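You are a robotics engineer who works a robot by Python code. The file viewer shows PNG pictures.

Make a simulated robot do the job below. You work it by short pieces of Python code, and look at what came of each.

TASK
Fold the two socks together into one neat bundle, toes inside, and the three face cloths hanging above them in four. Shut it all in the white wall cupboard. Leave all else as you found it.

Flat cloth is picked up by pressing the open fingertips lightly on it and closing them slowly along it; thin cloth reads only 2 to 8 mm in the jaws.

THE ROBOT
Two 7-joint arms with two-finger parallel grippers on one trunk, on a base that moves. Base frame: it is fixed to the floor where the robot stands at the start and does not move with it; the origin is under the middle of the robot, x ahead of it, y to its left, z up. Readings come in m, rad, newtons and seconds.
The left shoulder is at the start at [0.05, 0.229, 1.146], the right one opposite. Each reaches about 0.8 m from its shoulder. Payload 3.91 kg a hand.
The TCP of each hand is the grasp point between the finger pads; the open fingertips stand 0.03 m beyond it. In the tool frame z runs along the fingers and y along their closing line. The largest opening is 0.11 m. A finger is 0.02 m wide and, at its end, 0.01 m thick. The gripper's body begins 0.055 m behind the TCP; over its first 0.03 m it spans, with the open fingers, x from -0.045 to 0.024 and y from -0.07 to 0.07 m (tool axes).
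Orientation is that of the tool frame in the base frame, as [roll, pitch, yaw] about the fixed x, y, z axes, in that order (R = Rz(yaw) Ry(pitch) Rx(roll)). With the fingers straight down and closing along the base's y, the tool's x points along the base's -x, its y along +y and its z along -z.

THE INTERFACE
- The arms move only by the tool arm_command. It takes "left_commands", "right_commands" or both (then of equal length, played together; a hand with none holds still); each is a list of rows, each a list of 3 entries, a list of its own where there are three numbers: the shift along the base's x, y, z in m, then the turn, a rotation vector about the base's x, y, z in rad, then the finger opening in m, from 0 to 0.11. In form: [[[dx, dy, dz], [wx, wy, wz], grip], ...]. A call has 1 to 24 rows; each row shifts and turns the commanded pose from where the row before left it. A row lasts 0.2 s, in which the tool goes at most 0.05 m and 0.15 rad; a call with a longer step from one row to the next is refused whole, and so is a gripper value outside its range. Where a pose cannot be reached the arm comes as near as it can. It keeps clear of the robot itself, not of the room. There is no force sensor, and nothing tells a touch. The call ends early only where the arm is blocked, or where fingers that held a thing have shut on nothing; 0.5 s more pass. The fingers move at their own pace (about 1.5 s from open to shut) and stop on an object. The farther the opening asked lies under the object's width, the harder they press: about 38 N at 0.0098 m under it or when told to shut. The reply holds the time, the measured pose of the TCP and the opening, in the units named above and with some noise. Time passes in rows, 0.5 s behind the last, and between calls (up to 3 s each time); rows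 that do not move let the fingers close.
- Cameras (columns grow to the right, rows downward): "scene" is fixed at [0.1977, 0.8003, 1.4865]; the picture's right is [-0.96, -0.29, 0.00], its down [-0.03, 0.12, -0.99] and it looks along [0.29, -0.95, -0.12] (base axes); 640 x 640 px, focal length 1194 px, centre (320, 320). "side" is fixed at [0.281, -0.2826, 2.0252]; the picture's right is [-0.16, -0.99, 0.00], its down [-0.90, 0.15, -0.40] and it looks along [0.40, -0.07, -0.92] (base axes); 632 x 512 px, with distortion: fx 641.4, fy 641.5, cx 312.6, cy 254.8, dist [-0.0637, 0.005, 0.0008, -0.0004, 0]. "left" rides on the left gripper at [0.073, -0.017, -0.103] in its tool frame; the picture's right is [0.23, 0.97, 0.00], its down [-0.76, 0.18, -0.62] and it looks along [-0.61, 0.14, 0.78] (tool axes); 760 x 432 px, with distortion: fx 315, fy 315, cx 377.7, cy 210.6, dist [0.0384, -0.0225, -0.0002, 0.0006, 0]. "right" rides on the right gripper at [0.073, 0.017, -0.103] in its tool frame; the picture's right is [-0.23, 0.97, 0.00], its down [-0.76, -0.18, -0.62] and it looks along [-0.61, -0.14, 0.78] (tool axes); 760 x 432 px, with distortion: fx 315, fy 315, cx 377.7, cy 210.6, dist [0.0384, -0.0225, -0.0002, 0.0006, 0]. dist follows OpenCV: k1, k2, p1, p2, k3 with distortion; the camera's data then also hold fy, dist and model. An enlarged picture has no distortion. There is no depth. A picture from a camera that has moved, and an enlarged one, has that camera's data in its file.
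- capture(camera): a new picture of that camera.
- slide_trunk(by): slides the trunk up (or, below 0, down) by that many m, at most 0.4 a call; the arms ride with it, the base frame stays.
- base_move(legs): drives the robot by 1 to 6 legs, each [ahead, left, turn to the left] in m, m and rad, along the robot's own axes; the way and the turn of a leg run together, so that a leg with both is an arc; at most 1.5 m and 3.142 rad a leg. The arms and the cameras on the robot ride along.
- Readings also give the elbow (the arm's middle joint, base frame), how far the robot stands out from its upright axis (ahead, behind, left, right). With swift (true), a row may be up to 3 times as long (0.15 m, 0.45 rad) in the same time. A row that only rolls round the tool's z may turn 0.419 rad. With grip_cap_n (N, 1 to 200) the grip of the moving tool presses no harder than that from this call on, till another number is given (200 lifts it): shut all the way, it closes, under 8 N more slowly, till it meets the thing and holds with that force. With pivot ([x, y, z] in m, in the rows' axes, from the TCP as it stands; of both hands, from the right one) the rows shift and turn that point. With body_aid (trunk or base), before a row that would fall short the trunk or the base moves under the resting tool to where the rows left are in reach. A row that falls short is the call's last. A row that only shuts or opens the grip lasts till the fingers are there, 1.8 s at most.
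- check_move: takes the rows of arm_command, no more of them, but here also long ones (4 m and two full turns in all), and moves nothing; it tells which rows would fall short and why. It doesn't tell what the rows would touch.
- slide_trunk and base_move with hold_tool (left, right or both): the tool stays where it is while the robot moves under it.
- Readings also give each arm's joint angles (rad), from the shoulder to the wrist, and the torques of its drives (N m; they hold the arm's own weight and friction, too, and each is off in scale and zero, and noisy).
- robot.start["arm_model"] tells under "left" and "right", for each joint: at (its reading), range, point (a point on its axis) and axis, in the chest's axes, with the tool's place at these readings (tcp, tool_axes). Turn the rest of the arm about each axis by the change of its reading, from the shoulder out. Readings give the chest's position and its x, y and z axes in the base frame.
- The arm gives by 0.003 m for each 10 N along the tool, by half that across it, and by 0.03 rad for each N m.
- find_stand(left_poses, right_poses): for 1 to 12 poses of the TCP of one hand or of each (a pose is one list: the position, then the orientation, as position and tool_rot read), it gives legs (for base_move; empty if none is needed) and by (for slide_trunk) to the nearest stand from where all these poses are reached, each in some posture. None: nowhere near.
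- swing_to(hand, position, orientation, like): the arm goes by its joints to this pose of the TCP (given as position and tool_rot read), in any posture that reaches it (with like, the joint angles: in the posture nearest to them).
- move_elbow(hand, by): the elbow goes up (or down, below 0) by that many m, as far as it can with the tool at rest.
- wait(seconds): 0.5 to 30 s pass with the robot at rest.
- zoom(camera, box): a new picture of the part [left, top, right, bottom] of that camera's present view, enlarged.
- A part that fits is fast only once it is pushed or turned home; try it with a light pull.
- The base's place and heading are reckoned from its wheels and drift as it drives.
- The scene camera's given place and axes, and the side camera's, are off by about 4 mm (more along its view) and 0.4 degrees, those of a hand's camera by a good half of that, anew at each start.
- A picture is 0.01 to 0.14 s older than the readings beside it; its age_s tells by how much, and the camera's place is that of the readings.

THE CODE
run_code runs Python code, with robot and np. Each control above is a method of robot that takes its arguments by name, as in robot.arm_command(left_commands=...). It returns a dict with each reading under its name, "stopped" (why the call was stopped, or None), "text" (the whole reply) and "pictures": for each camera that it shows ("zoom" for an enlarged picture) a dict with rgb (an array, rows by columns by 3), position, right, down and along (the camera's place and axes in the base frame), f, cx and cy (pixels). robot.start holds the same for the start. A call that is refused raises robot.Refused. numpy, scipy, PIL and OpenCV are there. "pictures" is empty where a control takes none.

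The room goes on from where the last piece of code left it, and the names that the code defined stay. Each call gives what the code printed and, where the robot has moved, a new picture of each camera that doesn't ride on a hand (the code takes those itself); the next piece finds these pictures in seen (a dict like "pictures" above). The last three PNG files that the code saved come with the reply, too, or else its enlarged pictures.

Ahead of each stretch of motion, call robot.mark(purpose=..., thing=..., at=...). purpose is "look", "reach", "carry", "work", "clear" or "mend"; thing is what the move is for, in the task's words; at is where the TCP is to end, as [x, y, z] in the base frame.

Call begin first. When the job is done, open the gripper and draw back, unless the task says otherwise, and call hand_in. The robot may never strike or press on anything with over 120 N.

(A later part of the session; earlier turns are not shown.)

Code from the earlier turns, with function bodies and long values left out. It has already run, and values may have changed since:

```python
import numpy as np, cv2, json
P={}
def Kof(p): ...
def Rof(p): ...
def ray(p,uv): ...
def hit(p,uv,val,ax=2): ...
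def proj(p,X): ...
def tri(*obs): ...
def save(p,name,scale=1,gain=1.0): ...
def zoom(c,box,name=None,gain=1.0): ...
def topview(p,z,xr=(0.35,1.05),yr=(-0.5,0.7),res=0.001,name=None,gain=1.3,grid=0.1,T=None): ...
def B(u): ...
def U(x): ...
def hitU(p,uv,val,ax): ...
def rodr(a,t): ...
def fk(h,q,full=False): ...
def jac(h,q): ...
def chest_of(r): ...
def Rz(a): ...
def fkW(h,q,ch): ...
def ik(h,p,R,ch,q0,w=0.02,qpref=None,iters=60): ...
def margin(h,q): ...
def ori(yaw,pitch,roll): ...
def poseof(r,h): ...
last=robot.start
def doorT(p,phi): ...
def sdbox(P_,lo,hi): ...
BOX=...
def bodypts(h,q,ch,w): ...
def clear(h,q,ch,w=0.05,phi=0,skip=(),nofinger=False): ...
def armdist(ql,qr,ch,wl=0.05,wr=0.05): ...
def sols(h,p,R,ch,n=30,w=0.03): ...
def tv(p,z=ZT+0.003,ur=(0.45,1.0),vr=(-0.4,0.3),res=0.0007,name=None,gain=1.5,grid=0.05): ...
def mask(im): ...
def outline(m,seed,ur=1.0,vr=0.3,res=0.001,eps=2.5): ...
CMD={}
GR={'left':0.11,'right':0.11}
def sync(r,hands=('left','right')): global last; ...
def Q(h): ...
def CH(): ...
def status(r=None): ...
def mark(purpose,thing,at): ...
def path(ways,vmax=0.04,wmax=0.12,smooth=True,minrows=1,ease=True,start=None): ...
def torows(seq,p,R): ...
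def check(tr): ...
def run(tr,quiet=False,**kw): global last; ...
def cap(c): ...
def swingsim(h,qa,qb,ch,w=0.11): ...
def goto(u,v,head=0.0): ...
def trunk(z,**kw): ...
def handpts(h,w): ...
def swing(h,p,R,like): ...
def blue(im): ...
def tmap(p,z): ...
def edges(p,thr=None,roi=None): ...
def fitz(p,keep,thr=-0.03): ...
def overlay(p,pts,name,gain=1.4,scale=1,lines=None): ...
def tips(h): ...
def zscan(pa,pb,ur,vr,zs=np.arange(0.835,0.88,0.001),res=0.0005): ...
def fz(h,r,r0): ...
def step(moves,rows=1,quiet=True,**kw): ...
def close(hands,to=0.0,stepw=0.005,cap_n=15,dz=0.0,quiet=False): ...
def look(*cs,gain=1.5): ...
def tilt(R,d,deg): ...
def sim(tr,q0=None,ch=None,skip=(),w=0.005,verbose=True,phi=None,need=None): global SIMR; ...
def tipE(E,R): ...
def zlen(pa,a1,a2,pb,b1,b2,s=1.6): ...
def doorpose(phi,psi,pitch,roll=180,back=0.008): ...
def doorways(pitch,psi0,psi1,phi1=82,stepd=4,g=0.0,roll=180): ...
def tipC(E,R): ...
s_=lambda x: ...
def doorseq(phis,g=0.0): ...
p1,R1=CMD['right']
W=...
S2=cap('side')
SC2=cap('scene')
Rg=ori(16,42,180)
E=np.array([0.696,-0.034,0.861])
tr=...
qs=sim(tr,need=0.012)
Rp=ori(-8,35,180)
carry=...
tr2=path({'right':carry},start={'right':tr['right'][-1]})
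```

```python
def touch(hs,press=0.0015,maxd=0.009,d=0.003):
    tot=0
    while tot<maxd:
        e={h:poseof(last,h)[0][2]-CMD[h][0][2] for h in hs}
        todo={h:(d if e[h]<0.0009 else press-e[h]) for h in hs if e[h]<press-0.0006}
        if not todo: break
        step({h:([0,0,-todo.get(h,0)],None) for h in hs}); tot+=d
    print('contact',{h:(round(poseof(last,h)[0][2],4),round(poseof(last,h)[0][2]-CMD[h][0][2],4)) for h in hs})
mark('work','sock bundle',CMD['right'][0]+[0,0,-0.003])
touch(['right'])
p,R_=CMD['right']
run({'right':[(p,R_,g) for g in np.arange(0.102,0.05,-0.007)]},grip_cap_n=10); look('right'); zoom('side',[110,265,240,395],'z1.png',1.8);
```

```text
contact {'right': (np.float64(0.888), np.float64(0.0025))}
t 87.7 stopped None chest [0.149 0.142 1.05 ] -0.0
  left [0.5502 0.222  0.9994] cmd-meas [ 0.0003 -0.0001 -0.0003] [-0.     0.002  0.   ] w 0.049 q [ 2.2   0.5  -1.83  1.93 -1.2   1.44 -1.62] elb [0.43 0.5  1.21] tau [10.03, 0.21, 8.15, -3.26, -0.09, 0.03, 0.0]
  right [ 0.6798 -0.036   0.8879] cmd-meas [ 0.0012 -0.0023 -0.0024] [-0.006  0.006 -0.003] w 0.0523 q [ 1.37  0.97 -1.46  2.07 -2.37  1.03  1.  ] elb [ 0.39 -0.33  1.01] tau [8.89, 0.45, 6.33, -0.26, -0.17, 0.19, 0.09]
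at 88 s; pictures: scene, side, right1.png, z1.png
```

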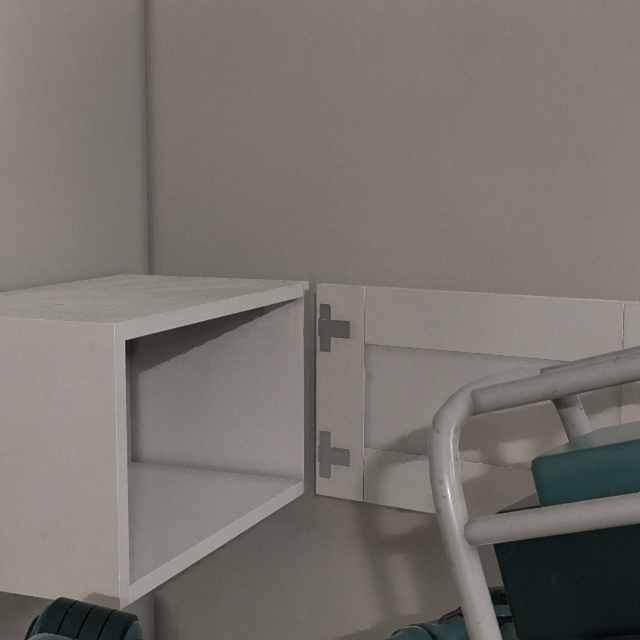

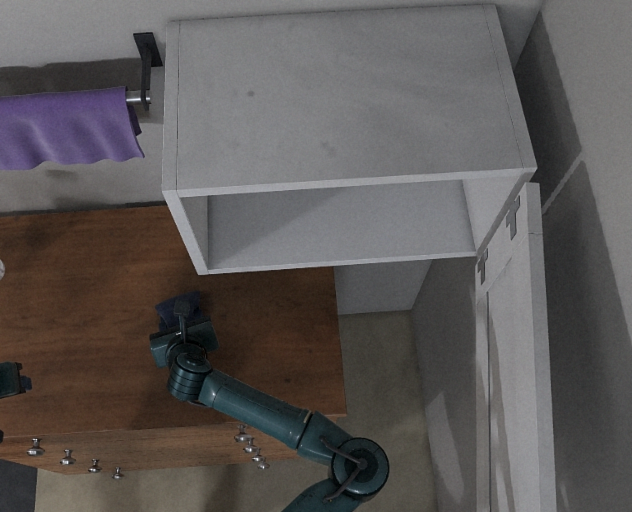

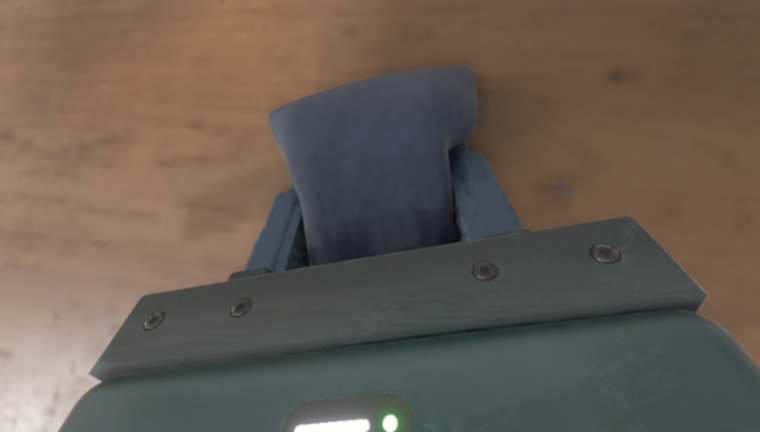

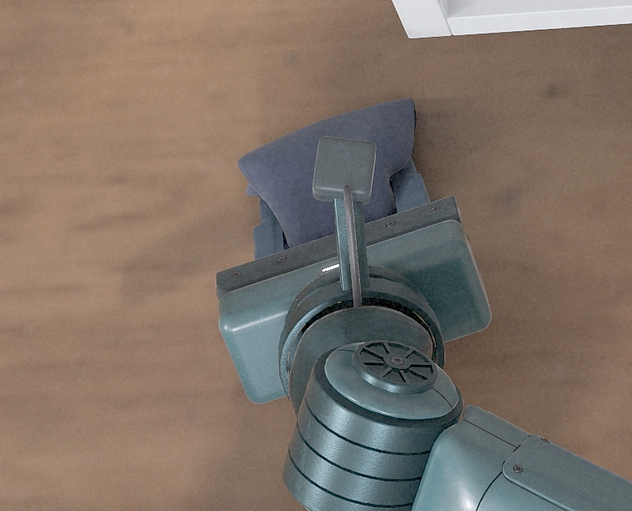

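```python
p,R_=CMD['right']
run({'right':[(p+[0,0,0.001],R_,g) for g in (0.045,0.038,0.031,0.025,0.025)]},grip_cap_n=6)
mark('carry','sock bundle',[0.79,-0.456,1.13])
tr=path({'right':[(tipE([0.665,-0.04,0.93],Rg),Rg,None)]},vmax=0.025); run(tr); look('right','left'); zoom('side',[110,265,240,395],'z1.png',1.8);
```

```text
!! time: 93.6
left_position: [0.5682, 0.1714, 0.9993]
left_tool_rot: [-3.14, 0.171, -3.058]
left_gripper_width: 0.049
left_joint angles: [2.204, 0.501, -1.829, 1.93, -1.203, 1.44, -1.621]
left_joint torques: [10.12, -0.03, 8.43, -3.12, -0.06, 0.01, 0.0]
left_elbow: [0.473, 0.4623, 1.2121]
right_position: [0.6735, -0.0975, 0.8881]
right_tool_rot: [-3.136, -0.843, 0.19]
right_gripper_width: 0.037
right_joint angles: [1.37, 0.976, -1.452, 2.068, -2.363, 1.03, 0.99]
right_joint torques: [10.65, -0.23, 8.33, 1.02, -0.44, -0.28, -0.01]
right_elbow: [0.354, -0.3662, 1.014]
right joints allow a turn about the tool's z of: [2.967, -4.712]
trunk travel left (down, up): [-0.269, 0.234]
robot x, y, heading: [0.1619, 0.1265, -0.087]
stands out: [0.57, 0.3, 0.42, 0.54]
chest position: [0.161, 0.1278, 1.0494]
chest axes: [[0.9959, -0.0903, 0.0001], [0.0903, 0.9959, 0.0], [-0.0001, 0.0, 1.0]]
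stopped in row 2 (right hand): the held thing left the tool; the commanded pose is now the measured one
t 93.6 stopped stopped in row 2 (right hand): the held thing left the tool; the commanded pose is now the measured one chest [0.149 0.142 1.049] -0.0
  left [0.5505 0.2218 0.9993] cmd-meas [-0.      0.0002 -0.0002] [-0.     0.002  0.   ] w 0.049 q [ 2.2   0.5  -1.83  1.93 -1.2   1.44 -1.62] elb [0.43 0.5  1.21] tau [10.12, -0.03, 8.43, -3.12, -0.06, 0.01, 0.0]
  right [ 0.6795 -0.0366  0.8881] cmd-meas [ 0.0015 -0.0017 -0.0016] [-0.005  0.004 -0.005] w 0.037 q [ 1.37  0.98 -1.45  2.07 -2.36  1.03  0.99] elb [ 0.39 -0.33  1.01] tau [10.65, -0.23, 8.33, 1.02, -0.44, -0.28, -0.01]
Traceback (most recent call last):
  File "code50", line 3, in <module>
    run({'right':[(p+[0,0,0.001],R_,g) for g in (0.045,0.038,0.031,0.025,0.025)]},grip_cap_n=6)
    ~~~^^^^^^^^^^^^^^^^^^^^^^^^^^^^^^^^^^^^^^^^^^^^^^^^^^^^^^^^^^^^^^^^^^^^^^^^^^^^^^^^^^^^^^^^
  File "code9", line 71, in run
    if bad: print('!!',r['text']); status(); raise RuntimeError('stopped/short')
                                             ^^^^^^^^^^^^^^^^^^^^^^^^^^^^^^^^^^^
RuntimeError: stopped/short
at 94 s; pictures: scene, side
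```

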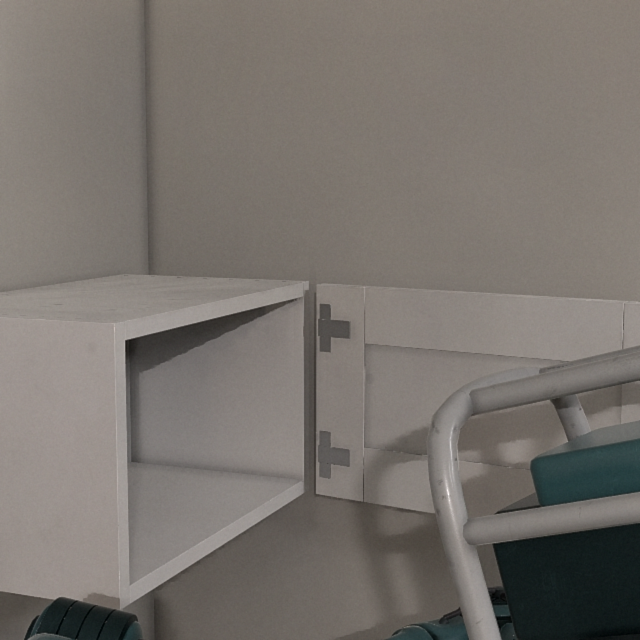

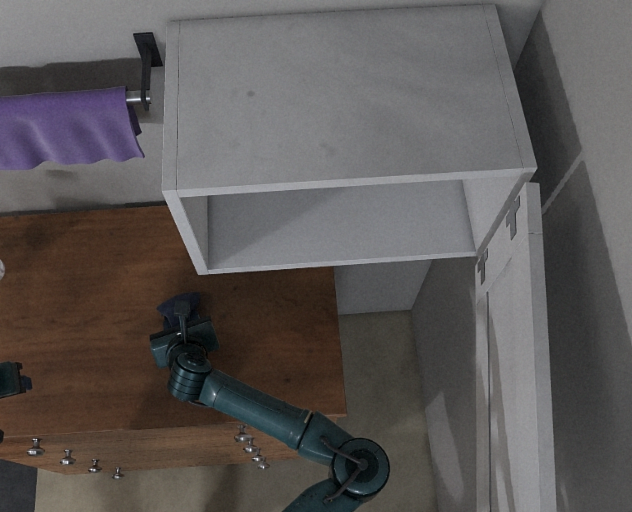

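```python
sync(last,('right',)); GR['right']=0.037
look('right'); zoom('side',[110,265,240,395],'z1.png',1.8);
```

```text
at 94 s; pictures: right1.png, z1.png
```

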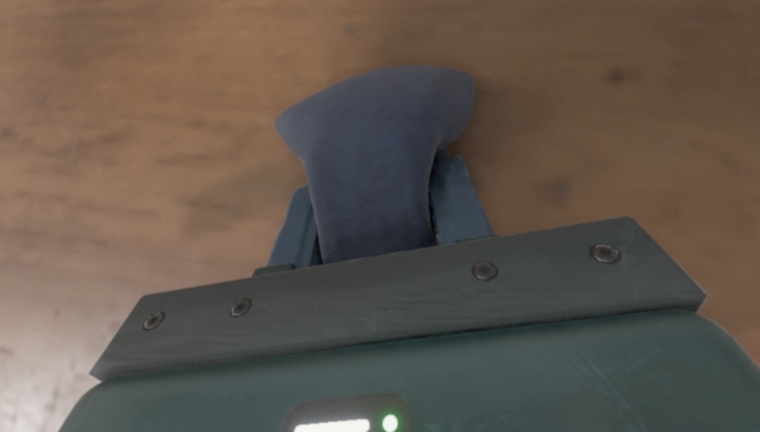

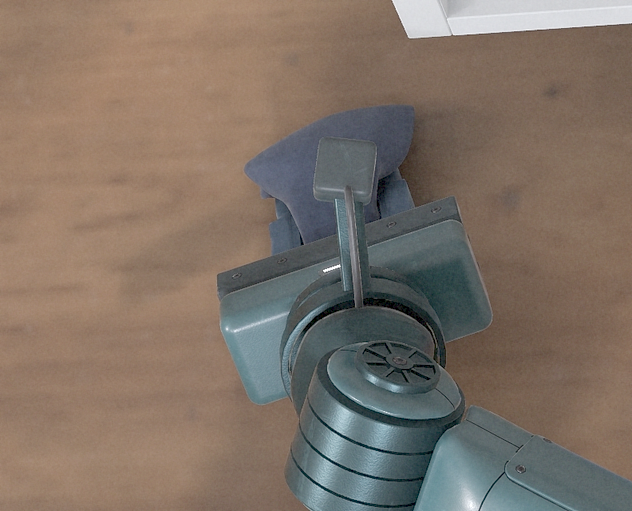

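```python
p,R_=CMD['right']
try: run({'right':[(p,R_,0.022)]},grip_cap_n=8)
except RuntimeError: sync(last,('right',)); GR['right']=0.022
mark('carry','sock bundle',[0.79,-0.456,1.13])
tr=path({'right':[(tipE([0.665,-0.04,0.93],Rg),Rg,None)]},vmax=0.025); run(tr); look('right','left'); zoom('side',[110,265,240,395],'z1.png',1.8);
```

```text
t 94.7 stopped None chest [0.149 0.142 1.05 ] -0.0
  left [0.5504 0.2219 0.9993] cmd-meas [ 0.0001  0.0001 -0.0002] [-0.     0.002  0.   ] w 0.049 q [ 2.2   0.5  -1.83  1.93 -1.2   1.44 -1.62] elb [0.43 0.5  1.21] tau [10.06, 0.31, 8.38, -3.47, -0.08, -0.04, -0.01]
  right [ 0.6793 -0.0365  0.8881] cmd-meas [ 0.0002 -0.0001  0.    ] [ 0.003  0.001 -0.001] w 0.0292 q [ 1.37  0.98 -1.45  2.07 -2.37  1.03  0.99] elb [ 0.39 -0.33  1.01] tau [9.62, 0.34, 7.97, 1.51, -0.35, -0.3, 0.04]
t 96.2 stopped None chest [0.149 0.142 1.05 ] -0.0
  left [0.5506 0.2218 0.9992] cmd-meas [-0.0001  0.0002 -0.0001] [-0.     0.002  0.   ] w 0.049 q [ 2.2   0.5  -1.83  1.93 -1.2   1.44 -1.62] elb [0.43 0.5  1.21] tau [10.22, 0.13, 8.34, -3.38, -0.04, 0.05, -0.01]
  right [ 0.6507 -0.0444  0.9573] cmd-meas [-0.0007  0.0001  0.0002] [ 0.003  0.004 -0.006] w 0.0236 q [ 1.49  1.04 -1.35  2.18 -2.18  1.18  0.94] elb [ 0.37 -0.34  1.04] tau [10.49, -0.55, 9.0, -0.19, -0.5, -0.36, 0.03]
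at 96 s; pictures: scene, side, right1.png, left1.png, z1.png
```

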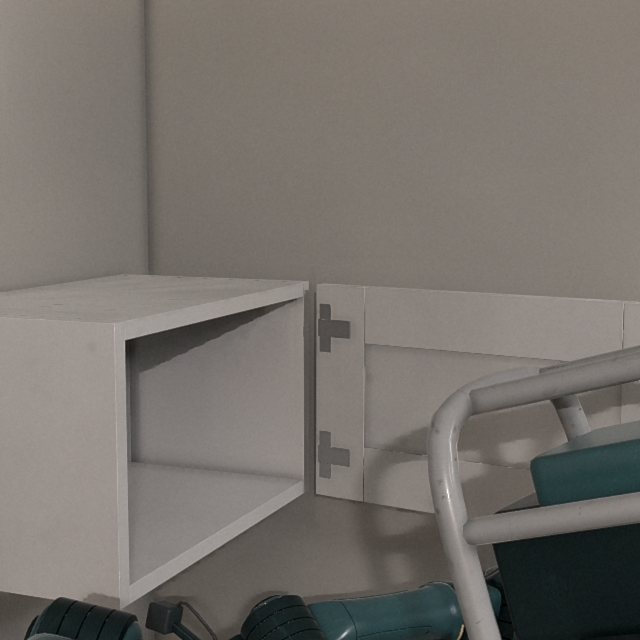

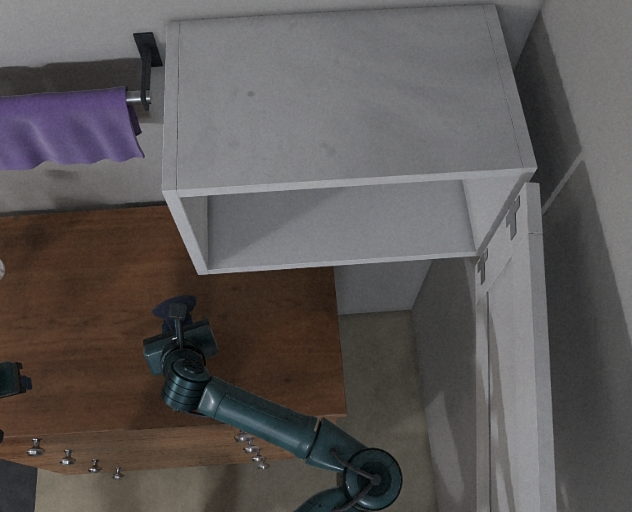

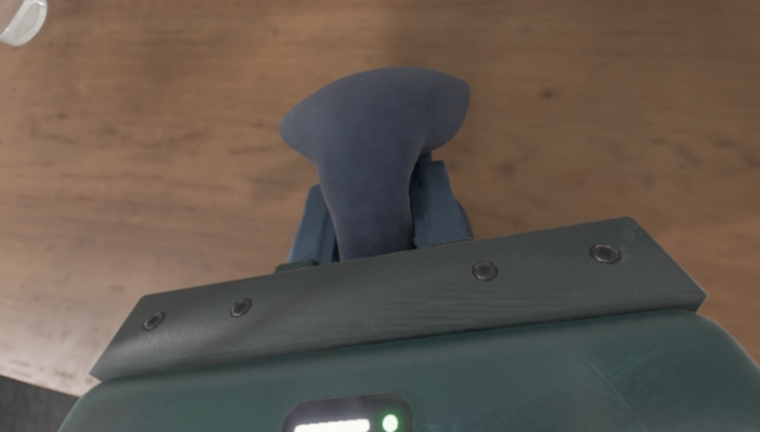

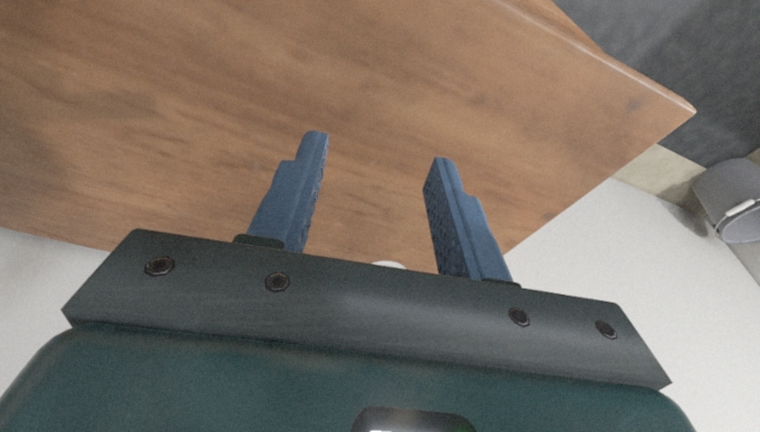

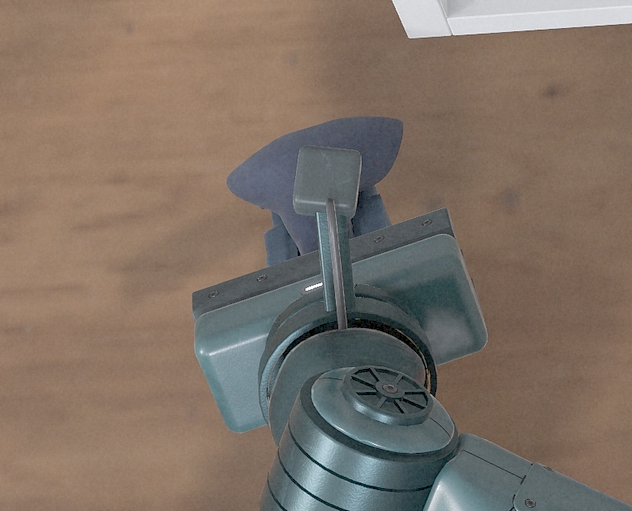

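```python
Rp=ori(-8,35,180)
W=[([0.595,-0.085,1.08],ori(6,38,180),None),([0.585,-0.22,1.195],ori(-3,33,180),None),([0.615,-0.38,1.2],ori(-8,33,180),None),([0.645,-0.43,1.185],Rp,None)]
tr=path({'right':W},vmax=0.04); sim(tr,need=0.015)
run(tr); look('right'); zs_=zoom('scene',[110,280,450,620]); overlay(zs_,tips('right'),'z1.png',gain=1.7); overlay(zoom('side',[330,160,530,340]),tips('right'),'z2.png',gain=1.5)
```

```text
sim right 15 rows err 0.0 margin 0.21 clear (0.023, 'door:upper', 11) dq 0.15 q [ 1.87  1.35 -1.08  1.37 -1.79  1.4   0.09] elb [ 0.28 -0.39  1.08]
 arms (0.145, 'body-body', 0)
t 99.9 stopped None chest [0.149 0.142 1.05 ] -0.0
  left [0.5504 0.2219 0.9992] cmd-meas [ 0.0001  0.0001 -0.0001] [-0.     0.002  0.   ] w 0.049 q [ 2.2   0.5  -1.83  1.93 -1.2   1.44 -1.62] elb [0.43 0.5  1.21] tau [10.09, -0.09, 8.65, -3.27, -0.07, 0.04, -0.06]
  right [ 0.6457 -0.4301  1.1841] cmd-meas [-0.0007  0.0001  0.0009] [-0.     0.    -0.001] w 0.0234 q [ 1.88  1.35 -1.09  1.37 -1.78  1.39  0.09] elb [ 0.28 -0.39  1.08] tau [7.3, -3.66, 7.24, 1.31, -0.06, -0.72, -0.01]
at 101 s; pictures: scene, side, right1.png, z1.png, z2.png
```

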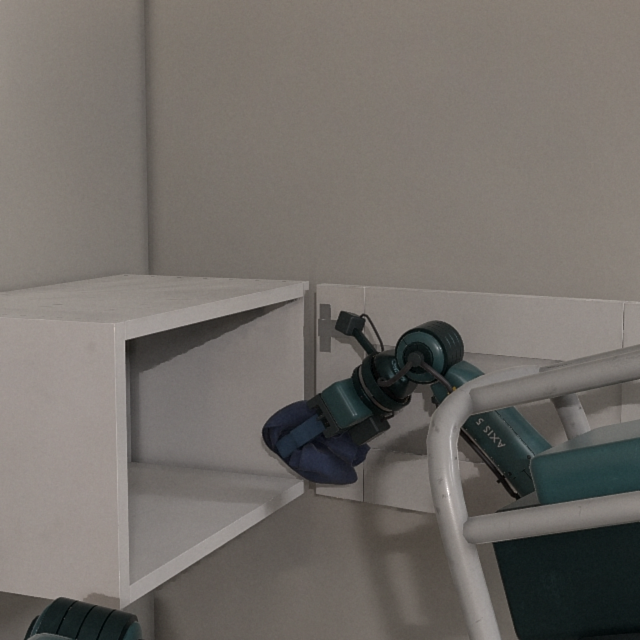

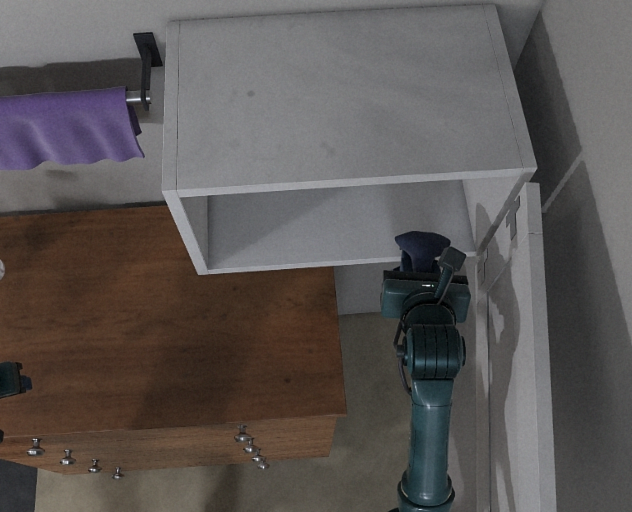

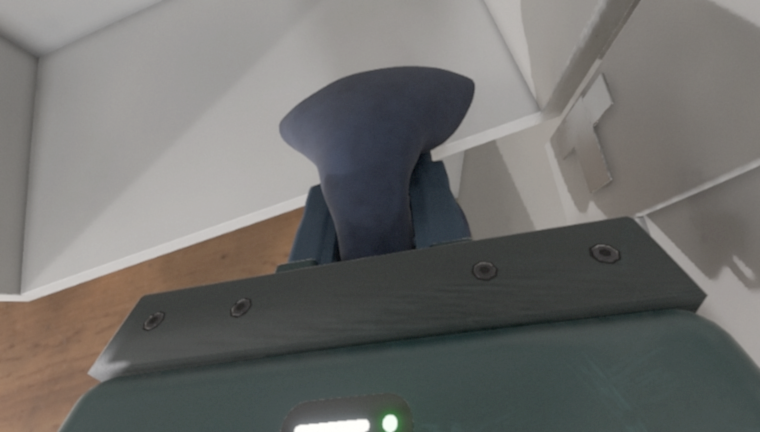

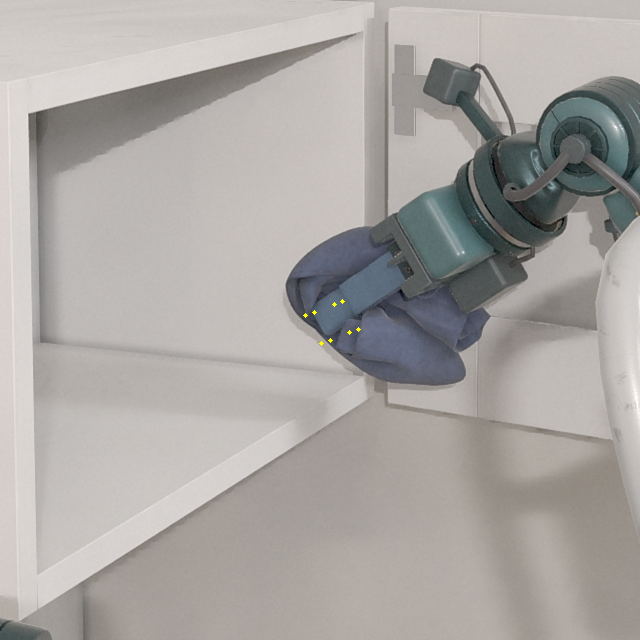

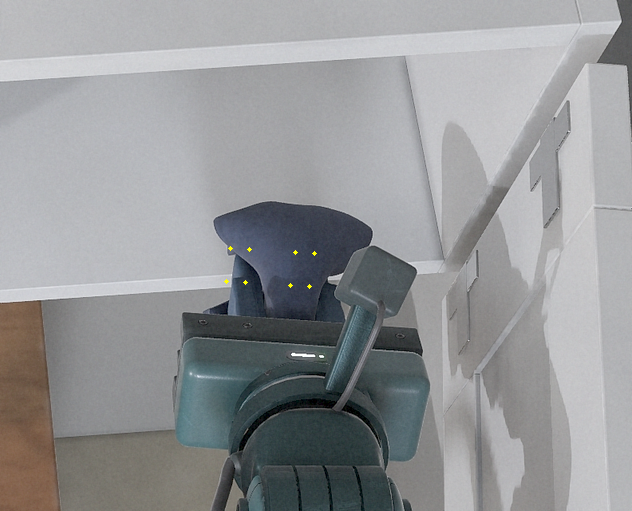

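```python
Rp=ori(-6,35,180)
W=[(tipE([0.735,-0.445,1.143],Rp),Rp,None),(tipE([0.80,-0.452,1.128],Rp),Rp,None),(tipE([0.822,-0.454,1.108],Rp),Rp,None)]
tr=path({'right':W},vmax=[0.03,0.025,0.012]); sim(tr,need=0.008)
mark('carry','sock bundle',W[-1][0])
run(tr); look('right'); zs_=zoom('scene',[110,280,450,620]); overlay(zs_,tips('right'),'z1.png',gain=1.7)
```

```text
sim right 9 rows err 0.0 margin 0.47 clear (0.018, 'ctop:cam', 3) dq 0.16 q [ 1.84  0.85 -1.13  0.51 -1.79  1.11 -0.32] elb [ 0.41 -0.31  1.12]
 arms (0.293, 'cam-upper', 0)
t 103.0 stopped None chest [0.149 0.142 1.05 ] -0.0
  left [0.5504 0.2219 0.9992] cmd-meas [ 0.0001  0.0001 -0.0001] [-0.     0.002  0.   ] w 0.049 q [ 2.2   0.5  -1.83  1.93 -1.2   1.44 -1.62] elb [0.43 0.5  1.21] tau [9.83, 0.19, 8.59, -3.04, -0.06, 0.02, -0.02]
  right [ 0.8036 -0.4515  1.1342] cmd-meas [-0.0004 -0.0005 -0.0008] [-0.001 -0.002 -0.002] w 0.0235 q [ 1.84  0.84 -1.1   0.5  -1.81  1.12 -0.32] elb [ 0.41 -0.31  1.12] tau [12.2, -2.54, 2.96, 4.36, 0.02, -0.51, 0.11]
at 103 s; pictures: scene, side, right1.png, z1.png
```

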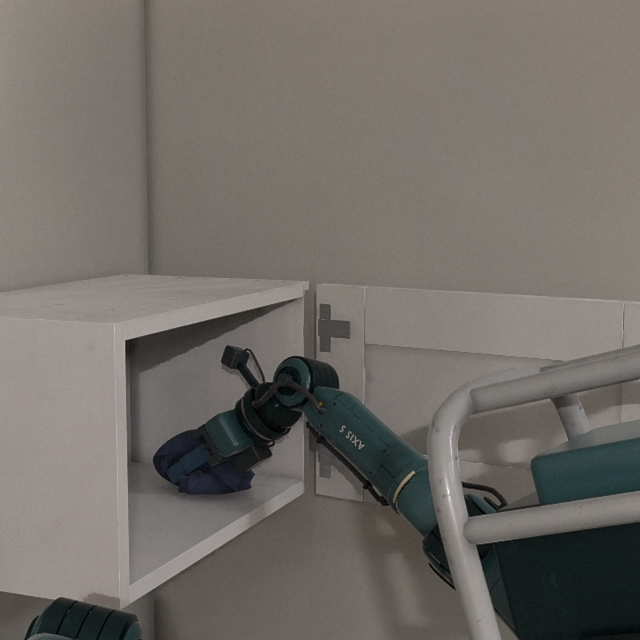

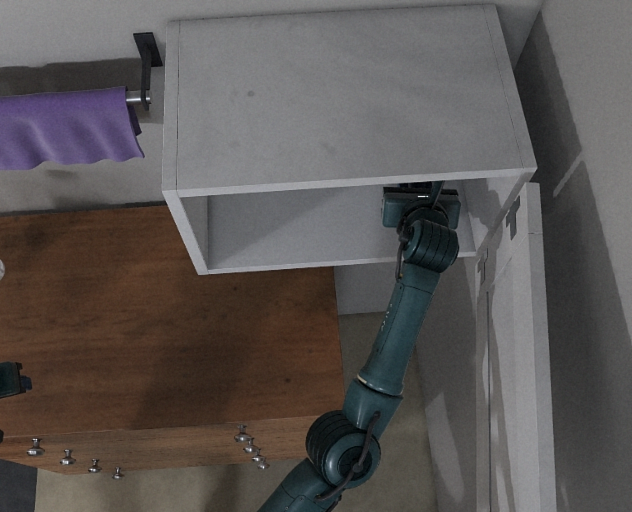

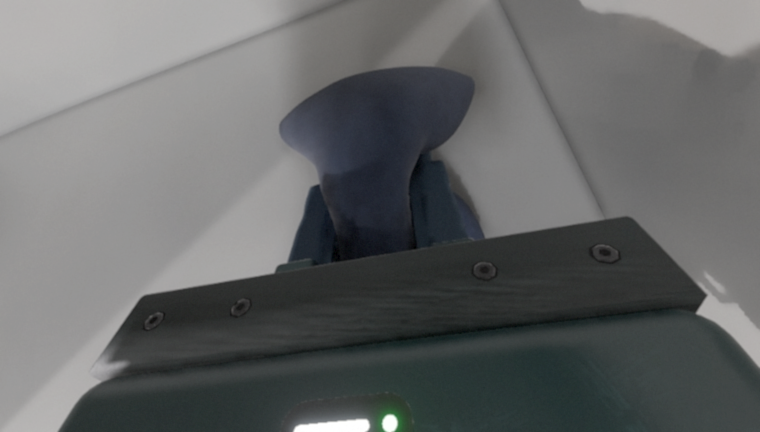

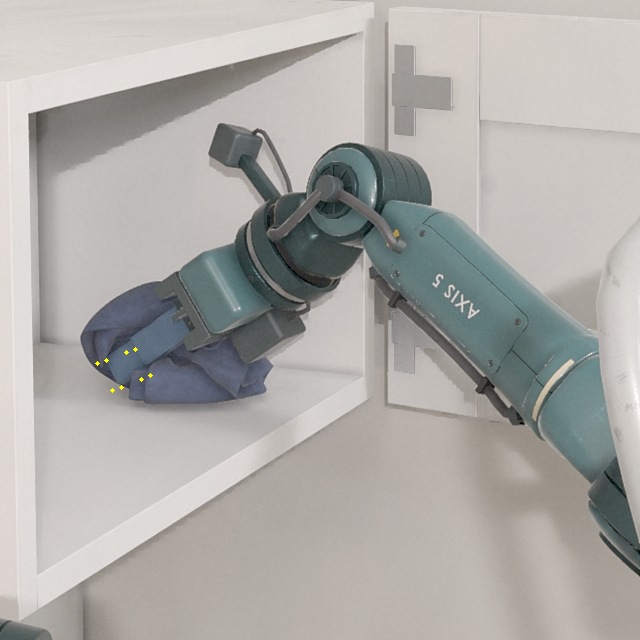

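```python
mark('clear','sock bundle',[0.63,-0.40,1.2])
p,R_=CMD['right']
run({'right':[(p+[0,0,0.001*i],R_,g) for i,g in enumerate((0.034,0.046,0.058,0.07,0.082,0.094,0.104))]},quiet=True); look('right')
Rq=ori(-6,31,180)
W=[(p+[-0.03,0.002,0.03],Rq,None),(p+[-0.09,0.008,0.042],Rq,None),([0.645,-0.42,1.2],ori(-6,31,180),0.08)]
tr=path({'right':W},vmax=[0.02,0.03,0.04]); sim(tr,need=0.008); run(tr)
look('right'); zoom('scene',[120,400,320,560],'z1.png',1.7); zoom('side',[350,165,490,275],'z2.png',1.7);
```

```text
sim right 7 rows err 0.0 margin 0.51 clear (0.018, 'ctop:cam', 2) dq 0.17 q [ 1.85  1.36 -1.04  1.4  -1.77  1.35  0.09] elb [ 0.27 -0.39  1.08]
 arms (0.293, 'cam-upper', 0)
t 108.2 stopped None chest [0.149 0.142 1.05 ] -0.0
  left [0.5506 0.2218 0.9991] cmd-meas [-0.0001  0.0002  0.    ] [0. 0. 0.] w 0.049 q [ 2.2   0.5  -1.83  1.93 -1.2   1.44 -1.62] elb [0.43 0.5  1.21] tau [10.17, -0.24, 8.65, -3.03, -0.07, 0.01, 0.01]
  right [ 0.645  -0.4196  1.2   ] cmd-meas [-0.     -0.0004  0.    ] [ 0.002  0.001 -0.002] w 0.0884 q [ 1.83  1.36 -1.01  1.41 -1.78  1.35  0.09] elb [ 0.27 -0.39  1.08] tau [6.97, -2.78, 7.03, 1.51, -0.08, -0.82, 0.02]
at 108 s; pictures: scene, side, right1.png, z1.png, z2.png
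```

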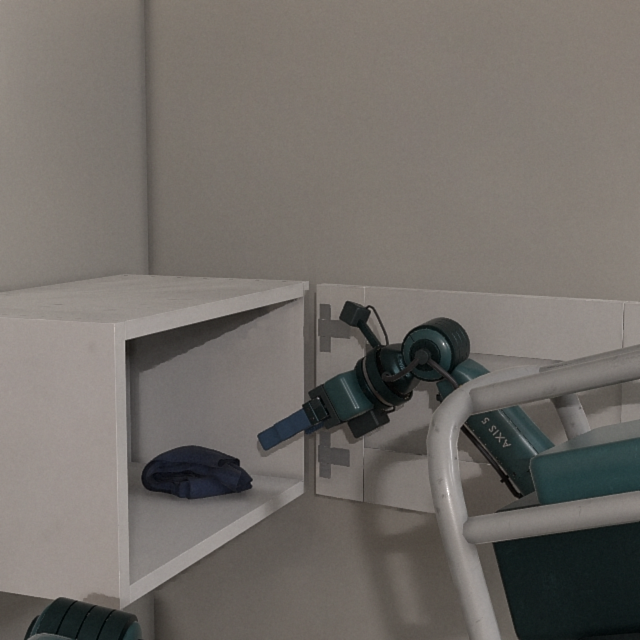

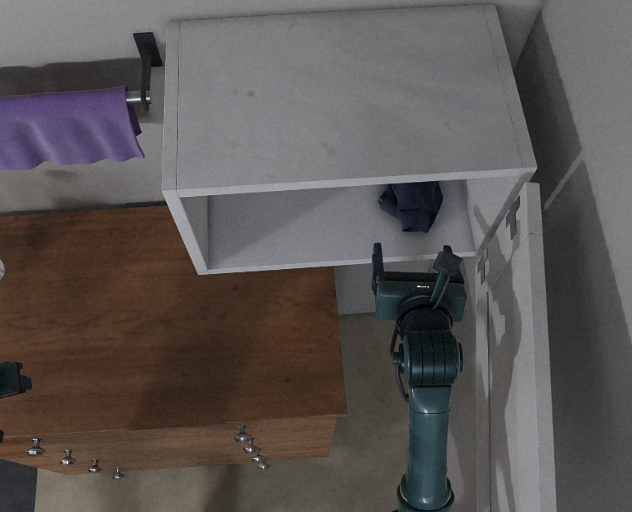

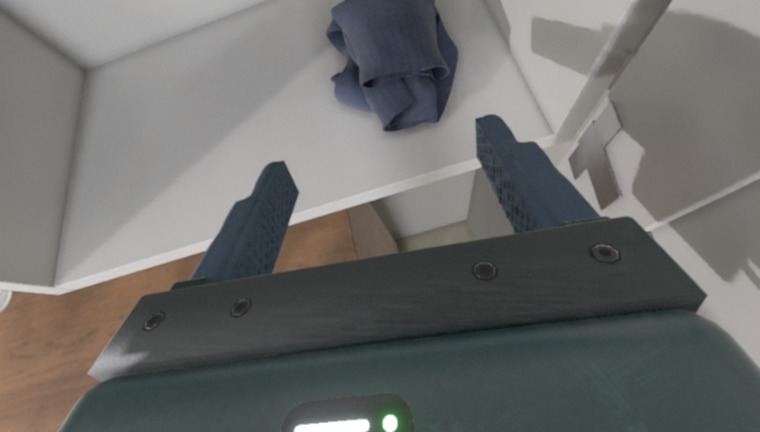

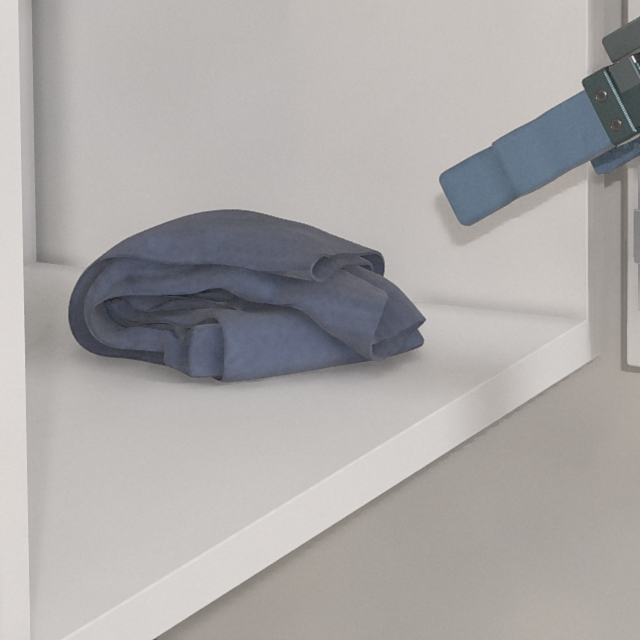

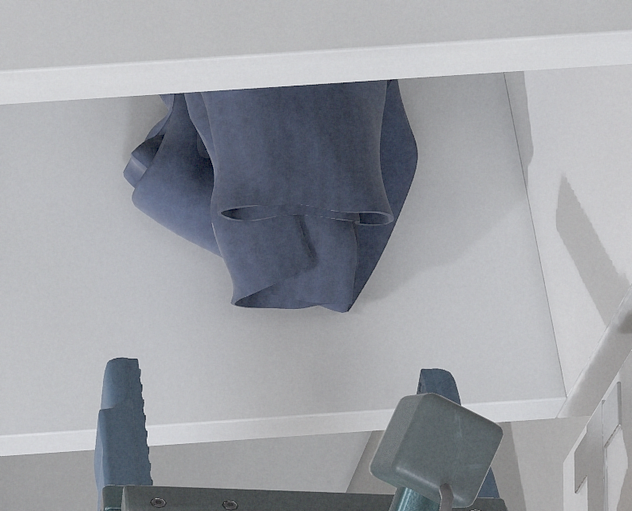

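```python
BOX['bottle']=([0.793,0.322,0.85],[0.86,0.39,1.065])
for rl,rr in ((90,90),(-90,90),(90,270)):
    print('rolls',rl,rr)
    ways={'right':[([0.60,-0.25,1.2],ori(-2,33,180),0.05),([0.615,-0.06,1.17],ori(5,28,180+(rr-180)*0.35),0.05),([0.70,0.015,1.12],ori(3,0,180+(rr-180)*0.8),0.05),([0.765,-0.005,1.105],ori(0,-33,rr),0.05)],
          'left':[([0.60,0.27,1.03],ori(5,55,rl*0.3),0.05),([0.66,0.27,1.07],ori(0,25,rl*0.6),0.05),([0.72,0.24,1.09],ori(-3,-5,rl*0.9),0.05),([0.765,0.19,1.105],ori(0,-33,rl),0.05)]}
    tr=path(ways,vmax=0.045,wmax=0.135); qs=sim(tr)
    tr=path({'right':[([0.865,-0.018,1.175],ori(0,-35,rr),0.05),([0.66,0.0,1.2],ori(0,10,rr),0),([0.60,0,1.14],ori(0,45,rr),0),([0.72,0,1.0],ori(0,50,rr),0),([0.59,0,0.89],ori(0,48,rr),0)],
             'left':[([0.865,0.19,1.175],ori(0,-35,rl),0.05),([0.66,0.21,1.2],ori(0,10,rl),0),([0.60,0.21,1.14],ori(0,45,rl),0),([0.72,0.21,1.0],ori(0,50,rl),0),([0.59,0.21,0.89],ori(0,48,rl),0)]},start={h:tr[h][-1] for h in tr})
    sim(tr,q0=qs)
```

```text
rolls 90 90
 sim right 23 rows err 0.0685 margin 0.0 clear (0.024, 'door:upper', 2) dq 0.83 q [ 2.32  0.05 -2.57  1.78 -2.86  1.61  1.01] elb [ 0.44 -0.09  1.25]
 sim left 23 rows err 0.0321 margin 0.0 clear (0.115, 'trunk:fore', 22) dq 0.23 q [ 2.25 -0.13 -2.57  1.64 -2.86  1.61 -2.13] elb [0.45 0.32 1.23]
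 arms (-0.031, 'body-cam', 22)
 sim right 27 rows err 0.0692 margin 0.0 clear (0.028, 'dresser:body', 26) dq 0.24 q [ 2.37  0.43 -2.5   2.33 -2.25  0.92  0.53] elb [ 0.41 -0.21  1.24]
 sim left 27 rows err 0.1247 margin 0.0 clear (0.028, 'dresser:body', 26) dq 0.35 q [ 2.48  0.01 -2.51  2.21 -2.09  0.74 -2.36] elb [0.4  0.36 1.28]
 arms (-0.029, 'body-cam', 0)
rolls -90 90
 sim right 22 rows err 0.0685 margin 0.0 clear (0.025, 'door:upper', 1) dq 0.91 q [ 2.32  0.05 -2.57  1.78 -2.86  1.61  1.01] elb [ 0.44 -0.09  1.25]
 sim left 22 rows err 0.0321 margin 0.0 clear (0.113, 'bottle:body', 18) dq 0.56 q [ 2.25 -0.13 -2.57  1.64 -2.86  1.61  1.02] elb [0.45 0.32 1.23]
 arms (-0.027, 'cam-body', 21)
 sim right 27 rows err 0.0692 margin 0.0 clear (0.028, 'dresser:body', 26) dq 0.24 q [ 2.37  0.43 -2.5   2.33 -2.25  0.92  0.53] elb [ 0.41 -0.21  1.24]
 sim left 27 rows err 0.037 margin 0.0 clear (0.028, 'dresser:body', 26) dq 0.24 q [ 2.42  0.08 -2.45  2.21 -2.09  0.83  0.71] elb [0.42 0.38 1.27]
 arms (-0.027, 'cam-body', 0)
rolls 90 270
 sim right 23 rows err 0.1303 margin 0.0 clear (0.024, 'door:upper', 2) dq 0.55 q [ 1.93  0.76 -1.62  1.9  -2.86  1.08  3.  ] elb [ 0.42 -0.29  1.13]
 sim left 23 rows err 0.0321 margin 0.0 clear (0.115, 'trunk:fore', 22) dq 0.23 q [ 2.25 -0.13 -2.57  1.64 -2.86  1.61 -2.13] elb [0.45 0.32 1.23]
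 arms (0.098, 'body-body', 22)
 sim right 27 rows err 0.1257 margin 0.0 clear (-0.027, 'cleft:cam', 3) dq 0.22 q [ 1.31  0.8  -1.37  2.33 -2.43  1.62  3.  ] elb [ 0.42 -0.3   0.99]
 sim left 27 rows err 0.1247 margin 0.0 clear (0.028, 'dresser:body', 26) dq 0.35 q [ 2.48  0.01 -2.51  2.21 -2.09  0.74 -2.36] elb [0.4  0.36 1.28]
 arms (0.098, 'body-body', 0)
at 108 s; pictures: none, as the robot has not moved
```

```python
def flip(q):
    q=np.array(q,float).copy(); w=lambda a:(a+np.pi)%(2*np.pi)-np.pi
    q[4]=w(q[4]+np.pi); q[5]=-q[5]; q[6]=w(q[6]+np.pi); return q
def slay(v,roll,h):
    return [([0.865,v,1.175],ori(0,-35,roll),0.05),([0.68,v,1.2],ori(0,10,roll),0),([0.62,v,1.14],ori(0,45,roll),0),([0.72,v,1.0],ori(0,50,roll),0),([0.59,v,0.89],ori(0,48,roll),0)]
ch=CH()
for h,v,roll in (('right',-0.015,90),('left',0.19,90),('left',0.19,-90)):
    p,R=[0.765,v,1.105],ori(0,-33,roll)
    for q in sols(h,p,R,ch,n=40,w=0.0):
        if abs(q[4])>1.9: continue
        tr=path({h:slay(v,roll,h)},start={h:(np.array(p),R,0.05)}); qs=sim(tr,q0={h:q},verbose=False)
        print(h,roll,q.round(2),fkW(h,q,ch)[2][3].round(2),'->',qs[h].round(2),{k:round(float(x),3) for k,x in SIMR.items() if k!='arms'})
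```

```text
right 90 [ 0.73  0.33 -0.55  1.78 -0.98 -0.61  2.86] [ 0.41 -0.18  0.84] -> [ 1.09  0.81 -1.14  2.34  0.65 -1.69  2.86] {'err': 0.0, 'clear': -0.012, 'margin': 0.001, 'dq': 0.424}
right 90 [ 1.32  0.69 -1.39  1.78 -0.81 -1.12 -2.9 ] [ 0.44 -0.27  0.99] -> [ 2.4   0.46 -2.55  2.34  0.87 -0.88 -2.62] {'err': 0.062, 'clear': 0.017, 'margin': 0.0, 'dq': 0.272}
right 90 [ 0.56 -0.32  0.04  1.78  0.22 -0.2   1.04] [0.37 0.01 0.81] -> [ 0.3  -0.39 -0.12  2.34 -0.43 -1.89  1.38] {'err': 0.083, 'clear': -0.046, 'margin': 0.0, 'dq': 0.252}
right 90 [ 1.86  0.6  -2.11  1.78 -0.56 -1.41 -2.53] [ 0.46 -0.25  1.12] -> [ 2.4   0.46 -2.55  2.34  0.87 -0.88 -2.62] {'err': 0.062, 'clear': 0.015, 'margin': 0.0, 'dq': 0.239}
right 90 [ 0.57 -0.4   0.11  1.78  0.52 -0.23  0.67] [0.37 0.03 0.82] -> [ 0.3  -0.39 -0.12  2.34 -0.43 -1.89  1.38] {'err': 0.083, 'clear': -0.046, 'margin': 0.0, 'dq': 0.338}
left 90 [ 0.58 -0.4  -0.2   1.63 -1.28 -0.21 -0.7 ] [0.37 0.25 0.82] -> [ 0.37 -0.28 -0.54  2.17 -0.45 -1.94 -1.29] {'err': 0.082, 'clear': -0.026, 'margin': 0.0, 'dq': 0.74}
left 90 [ 0.74 -0.01 -0.59  1.63 -1.2  -0.63 -0.35] [0.42 0.36 0.83] -> [ 0.37 -0.28 -0.54  2.17 -0.45 -1.94 -1.29] {'err': 0.082, 'clear': -0.026, 'margin': 0.0, 'dq': 0.41}
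left 90 [ 1.86  0.28 -2.1   1.63 -0.39 -1.54  0.56] [0.49 0.44 1.13] -> [ 1.86  0.4  -1.91  2.17  0.93 -1.42  0.32] {'err': 0.0, 'clear': 0.028, 'margin': 0.342, 'dq': 0.2}
left 90 [ 0.59 -0.35 -0.25  1.63  1.85  0.27  2.51] [0.38 0.26 0.82] -> [ 0.35 -0.3  -0.53  2.17  2.67  1.93  1.82] {'err': 0.082, 'clear': -0.031, 'margin': 0.0, 'dq': 0.623}
left 90 [ 1.48  0.38 -1.61  1.63 -0.7  -1.34  0.23] [0.49 0.47 1.02] -> [ 1.36  0.45 -1.44  2.17  0.69 -1.76  0.  ] {'err': 0.0, 'clear': 0.028, 'margin': 0.058, 'dq': 0.2}
left -90 [ 0.97  0.23 -0.94  1.63 -1.04 -0.94  3.  ] [0.46 0.43 0.89] -> [ 0.37 -0.28 -0.54  2.17 -0.45 -1.94  1.85] {'err': 0.082, 'clear': -0.026, 'margin': 0.0, 'dq': 0.622}
left -90 [ 0.58 -0.4  -0.2   1.63 -1.28 -0.21  2.45] [0.37 0.25 0.82] -> [ 0.37 -0.28 -0.54  2.17 -0.45 -1.94  1.85] {'err': 0.082, 'clear': -0.026, 'margin': 0.0, 'dq': 0.622}
left -90 [ 0.58 -0.4  -0.2   1.63  1.86  0.21 -0.69] [0.37 0.25 0.82] -> [ 0.35 -0.3  -0.53  2.17  2.67  1.93 -1.32] {'err': 0.082, 'clear': -0.03, 'margin': 0.0, 'dq': 0.74}
left -90 [ 1.9   0.25 -2.16  1.63 -0.35 -1.56 -2.53] [0.49 0.43 1.14] -> [ 2.51 -0.09 -2.5   2.17  1.11 -0.69 -2.33] {'err': 0.137, 'clear': 0.028, 'margin': 0.0, 'dq': 0.582}
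at 108 s; pictures: none, as the robot has not moved
```

```python
def Ry(deg): return rodr(np.array([0,1.,0]),np.radians(deg))
Rg_r=ori(-15,-35,-90); Rg_l=ori(-8,-35,90)
def slay2(v,R0):
    return [([0.845,v,1.168],R0,0.05),([0.74,v+0.02,1.19],Ry(25)@R0,0),([0.66,v+0.04,1.19],Ry(55)@R0,0),([0.62,v+0.04,1.14],Ry(80)@R0,0),([0.72,v+0.04,1.0],Ry(85)@R0,0),([0.59,v+0.04,0.895],Ry(83)@R0,0)]
for bz in (1.05,1.12):
  ch=(np.array([0.149,0.142,bz]),0.)
  for el in ([1.3,0.6,-1.4,1.8,-0.8,-1.1,0.2],[1.6,0.6,-1.8,1.8,-0.6,-1.3,0.4]):
    st={'right':(np.array([0.76,0.02,1.10]),Rg_r,0.05),'left':(np.array([0.76,0.205,1.10]),Rg_l,0.05)}
    q0={'right':ik('right',*st['right'][:2],ch,el,w=0)[0],'left':ik('left',*st['left'][:2],ch,np.array(el)*[1,.6,1,1,1,1,1],w=0)[0]}
    print(bz,{h:(q0[h].round(2),fkW(h,q0[h],ch)[2][3].round(2)) for h in q0})
    tr=path({'right':slay2(-0.01,Rg_r),'left':slay2(0.188,Rg_l)},start=st); sim(tr,q0=q0,ch=ch)
```

```text
1.05 {'right': (array([ 1.29,  0.46, -1.39,  1.66, -0.85, -1.41,  0.02]), array([ 0.47, -0.21,  0.97])), 'left': (array([ 1.29,  0.48, -1.39,  1.69, -0.9 , -1.1 ,  0.26]), array([0.47, 0.5 , 0.97]))}
 sim right 26 rows err 0.0 margin 0.0 clear (0.017, 'cleft:cam', 3) dq 0.25 q [ 1.51  0.54 -1.58  2.22  0.77 -1.85 -0.07] elb [ 0.47 -0.23  1.03]
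 sim left 26 rows err 0.0 margin 0.14 clear (0.029, 'bottle:cam', 2) dq 0.25 q [ 1.24  0.65 -1.3   2.28  0.68 -1.63 -0.06] elb [0.45 0.54 0.97]
 arms (0.073, 'body-body', 0)
1.05 {'right': (array([ 1.59,  0.46, -1.78,  1.66, -0.62, -1.6 ,  0.23]), array([ 0.49, -0.21,  1.05])), 'left': (array([ 1.61,  0.47, -1.81,  1.69, -0.72, -1.31,  0.48]), array([0.48, 0.49, 1.06]))}
 sim right 26 rows err 0.0 margin 0.01 clear (0.017, 'cleft:cam', 3) dq 0.17 q [ 1.52  0.54 -1.59  2.22  0.78 -1.84 -0.07] elb [ 0.47 -0.23  1.04]
 sim left 26 rows err 0.0 margin 0.23 clear (0.029, 'bottle:cam', 2) dq 0.21 q [ 1.66  0.67 -1.72  2.28  0.81 -1.39  0.19] elb [0.45 0.55 1.07]
 arms (0.073, 'body-body', 0)
1.12 {'right': (array([ 1.17,  0.45, -1.44,  1.59, -0.98, -1.45,  0.13]), array([ 0.47, -0.2 ,  1.01])), 'left': (array([ 1.17,  0.46, -1.45,  1.62, -1.07, -1.14,  0.39]), array([0.46, 0.49, 1.01]))}
 sim right 26 rows err 0.0 margin 0.0 clear (0.017, 'cleft:cam', 3) dq 0.26 q [ 1.31  0.54 -1.63  2.17  0.54 -1.8  -0.08] elb [ 0.47 -0.23  1.05]
 sim left 26 rows err 0.0 margin 0.17 clear (0.029, 'bottle:cam', 2) dq 0.23 q [ 1.03  0.65 -1.33  2.24  0.45 -1.54 -0.09] elb [0.42 0.54 0.99]
 arms (0.073, 'body-body', 0)
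1.12 {'right': (array([ 1.46,  0.43, -1.84,  1.59, -0.72, -1.66,  0.31]), array([ 0.49, -0.2 ,  1.08])), 'left': (array([ 1.49,  0.44, -1.87,  1.62, -0.85, -1.38,  0.57]), array([0.49, 0.48, 1.09]))}
 sim right 26 rows err 0.0 margin 0.02 clear (0.017, 'cleft:cam', 3) dq 0.19 q [ 1.33  0.54 -1.65  2.17  0.55 -1.8  -0.06] elb [ 0.47 -0.23  1.05]
 sim left 26 rows err 0.0 margin 0.28 clear (0.029, 'bottle:cam', 2) dq 0.21 q [ 1.45  0.66 -1.76  2.24  0.57 -1.37  0.21] elb [0.45 0.55 1.08]
 arms (0.073, 'body-body', 0)
at 108 s; pictures: none, as the robot has not moved
```

```python
ch=CH()
def swingsim2(h,qa,qb,qo,ch):
    swingsim(h,qa,qb,ch,w=0.05)
    print('  arms',min((armdist(*( (qa+(qb-qa)*t,qo) if h=='left' else (qo,qa+(qb-qa)*t)),ch)+(round(t,2),) for t in np.linspace(0,1,21))))
preL=np.array([0.745,0.235,1.095]); preR=np.array([0.75,0.022,1.10])
qL=ik('left',preL,Rg_l,ch,[1.6,0.5,-1.8,1.7,-0.7,-1.3,0.48],w=0)[0]; qR=ik('right',preR,Rg_r,ch,[1.55,0.46,-1.72,1.66,-0.65,-1.55,0.2],w=0)[0]
print(qL.round(2),qR.round(2))
print('left first'); swingsim2('left',Q('left'),qL,Q('right'),ch)
print('right direct'); swingsim2('right',Q('right'),qR,qL,ch)
for mid in ([0.60,-0.12,1.17],[0.61,-0.05,1.14]):
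    tr=path({'right':[([0.605,-0.27,1.2],ori(0,31,180),0.05),(mid,ori(20,25,180),0.05)]},vmax=0.045); qs=sim(tr,q0={'left':qL}); swingsim2('right',qs['right'],qR,qL,ch)
```

```text
[ 1.61  0.58 -1.82  1.79 -0.75 -1.32  0.49] [ 1.55  0.47 -1.72  1.71 -0.66 -1.6   0.17]
left first
  swing clear (0.08, 'dresser:body', np.float64(1.0)) dev 0.171 box [0.55 0.06 0.99] [0.74 0.23 1.11]
  arms (0.282, 'cam-upper', np.float64(0.1))
right direct
  swing clear (-0.028, 'cleft:cam', np.float64(0.7)) dev 0.135 box [ 0.65 -0.42  1.1 ] [0.78 0.02 1.24]
  arms (0.099, 'body-body', np.float64(1.0))
 sim right 8 rows err 0.0 margin 0.36 clear (0.024, 'door:upper', 1) dq 0.16 q [ 1.77  1.3  -1.01  2.15 -1.71  1.2   0.6 ] elb [ 0.3  -0.38  1.08]
 arms (0.287, 'body-finger', 7)
  swing clear (0.032, 'cleft:cam', np.float64(0.65)) dev 0.149 box [ 0.6  -0.12  1.1 ] [0.75 0.08 1.22]
  arms (0.099, 'body-body', np.float64(1.0))
 sim right 10 rows err 0.0 margin 0.28 clear (0.024, 'door:upper', 1) dq 0.15 q [ 1.74  1.11 -1.08  2.24 -1.93  1.24  0.85] elb [ 0.35 -0.36  1.08]
 arms (0.213, 'body-finger', 9)
  swing clear (0.054, 'cleft:finger', np.float64(0.0)) dev 0.175 box [ 0.6  -0.05  1.1 ] [0.75 0.14 1.2 ]
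  arms (0.068, 'body-finger', np.float64(0.4))
at 108 s; pictures: none, as the robot has not moved
```

```python
mark('reach','purple face cloth',preL); swing('left',preL,Rg_l,qL)
mark('reach','purple face cloth',preR)
tr=path({'right':[([0.605,-0.27,1.2],ori(0,31,180),0.05),([0.61,-0.05,1.14],ori(20,25,180),0.05)]},vmax=0.045); sim(tr,need=0.015); run(tr,quiet=True)
swing('right',preR,Rg_r,qR)
look('left','right',gain=1.2); P['lp']=P['left_']; P['rp']=P['right_']
```

```text
Traceback (most recent call last):
  File "code60", line 2, in <module>
    mark('reach','purple face cloth',preL); swing('left',preL,Rg_l,qL)
                                            ~~~~~^^^^^^^^^^^^^^^^^^^^^
  File "code12", line 4, in swing
    r=robot.swing_to(hand=h,position=[float(x) for x in B(p)],orientation=[float(x) for x in e],like=[float(x) for x in like])
Refused: it found no way there; nothing moved
at 108 s; pictures: scene, side
```

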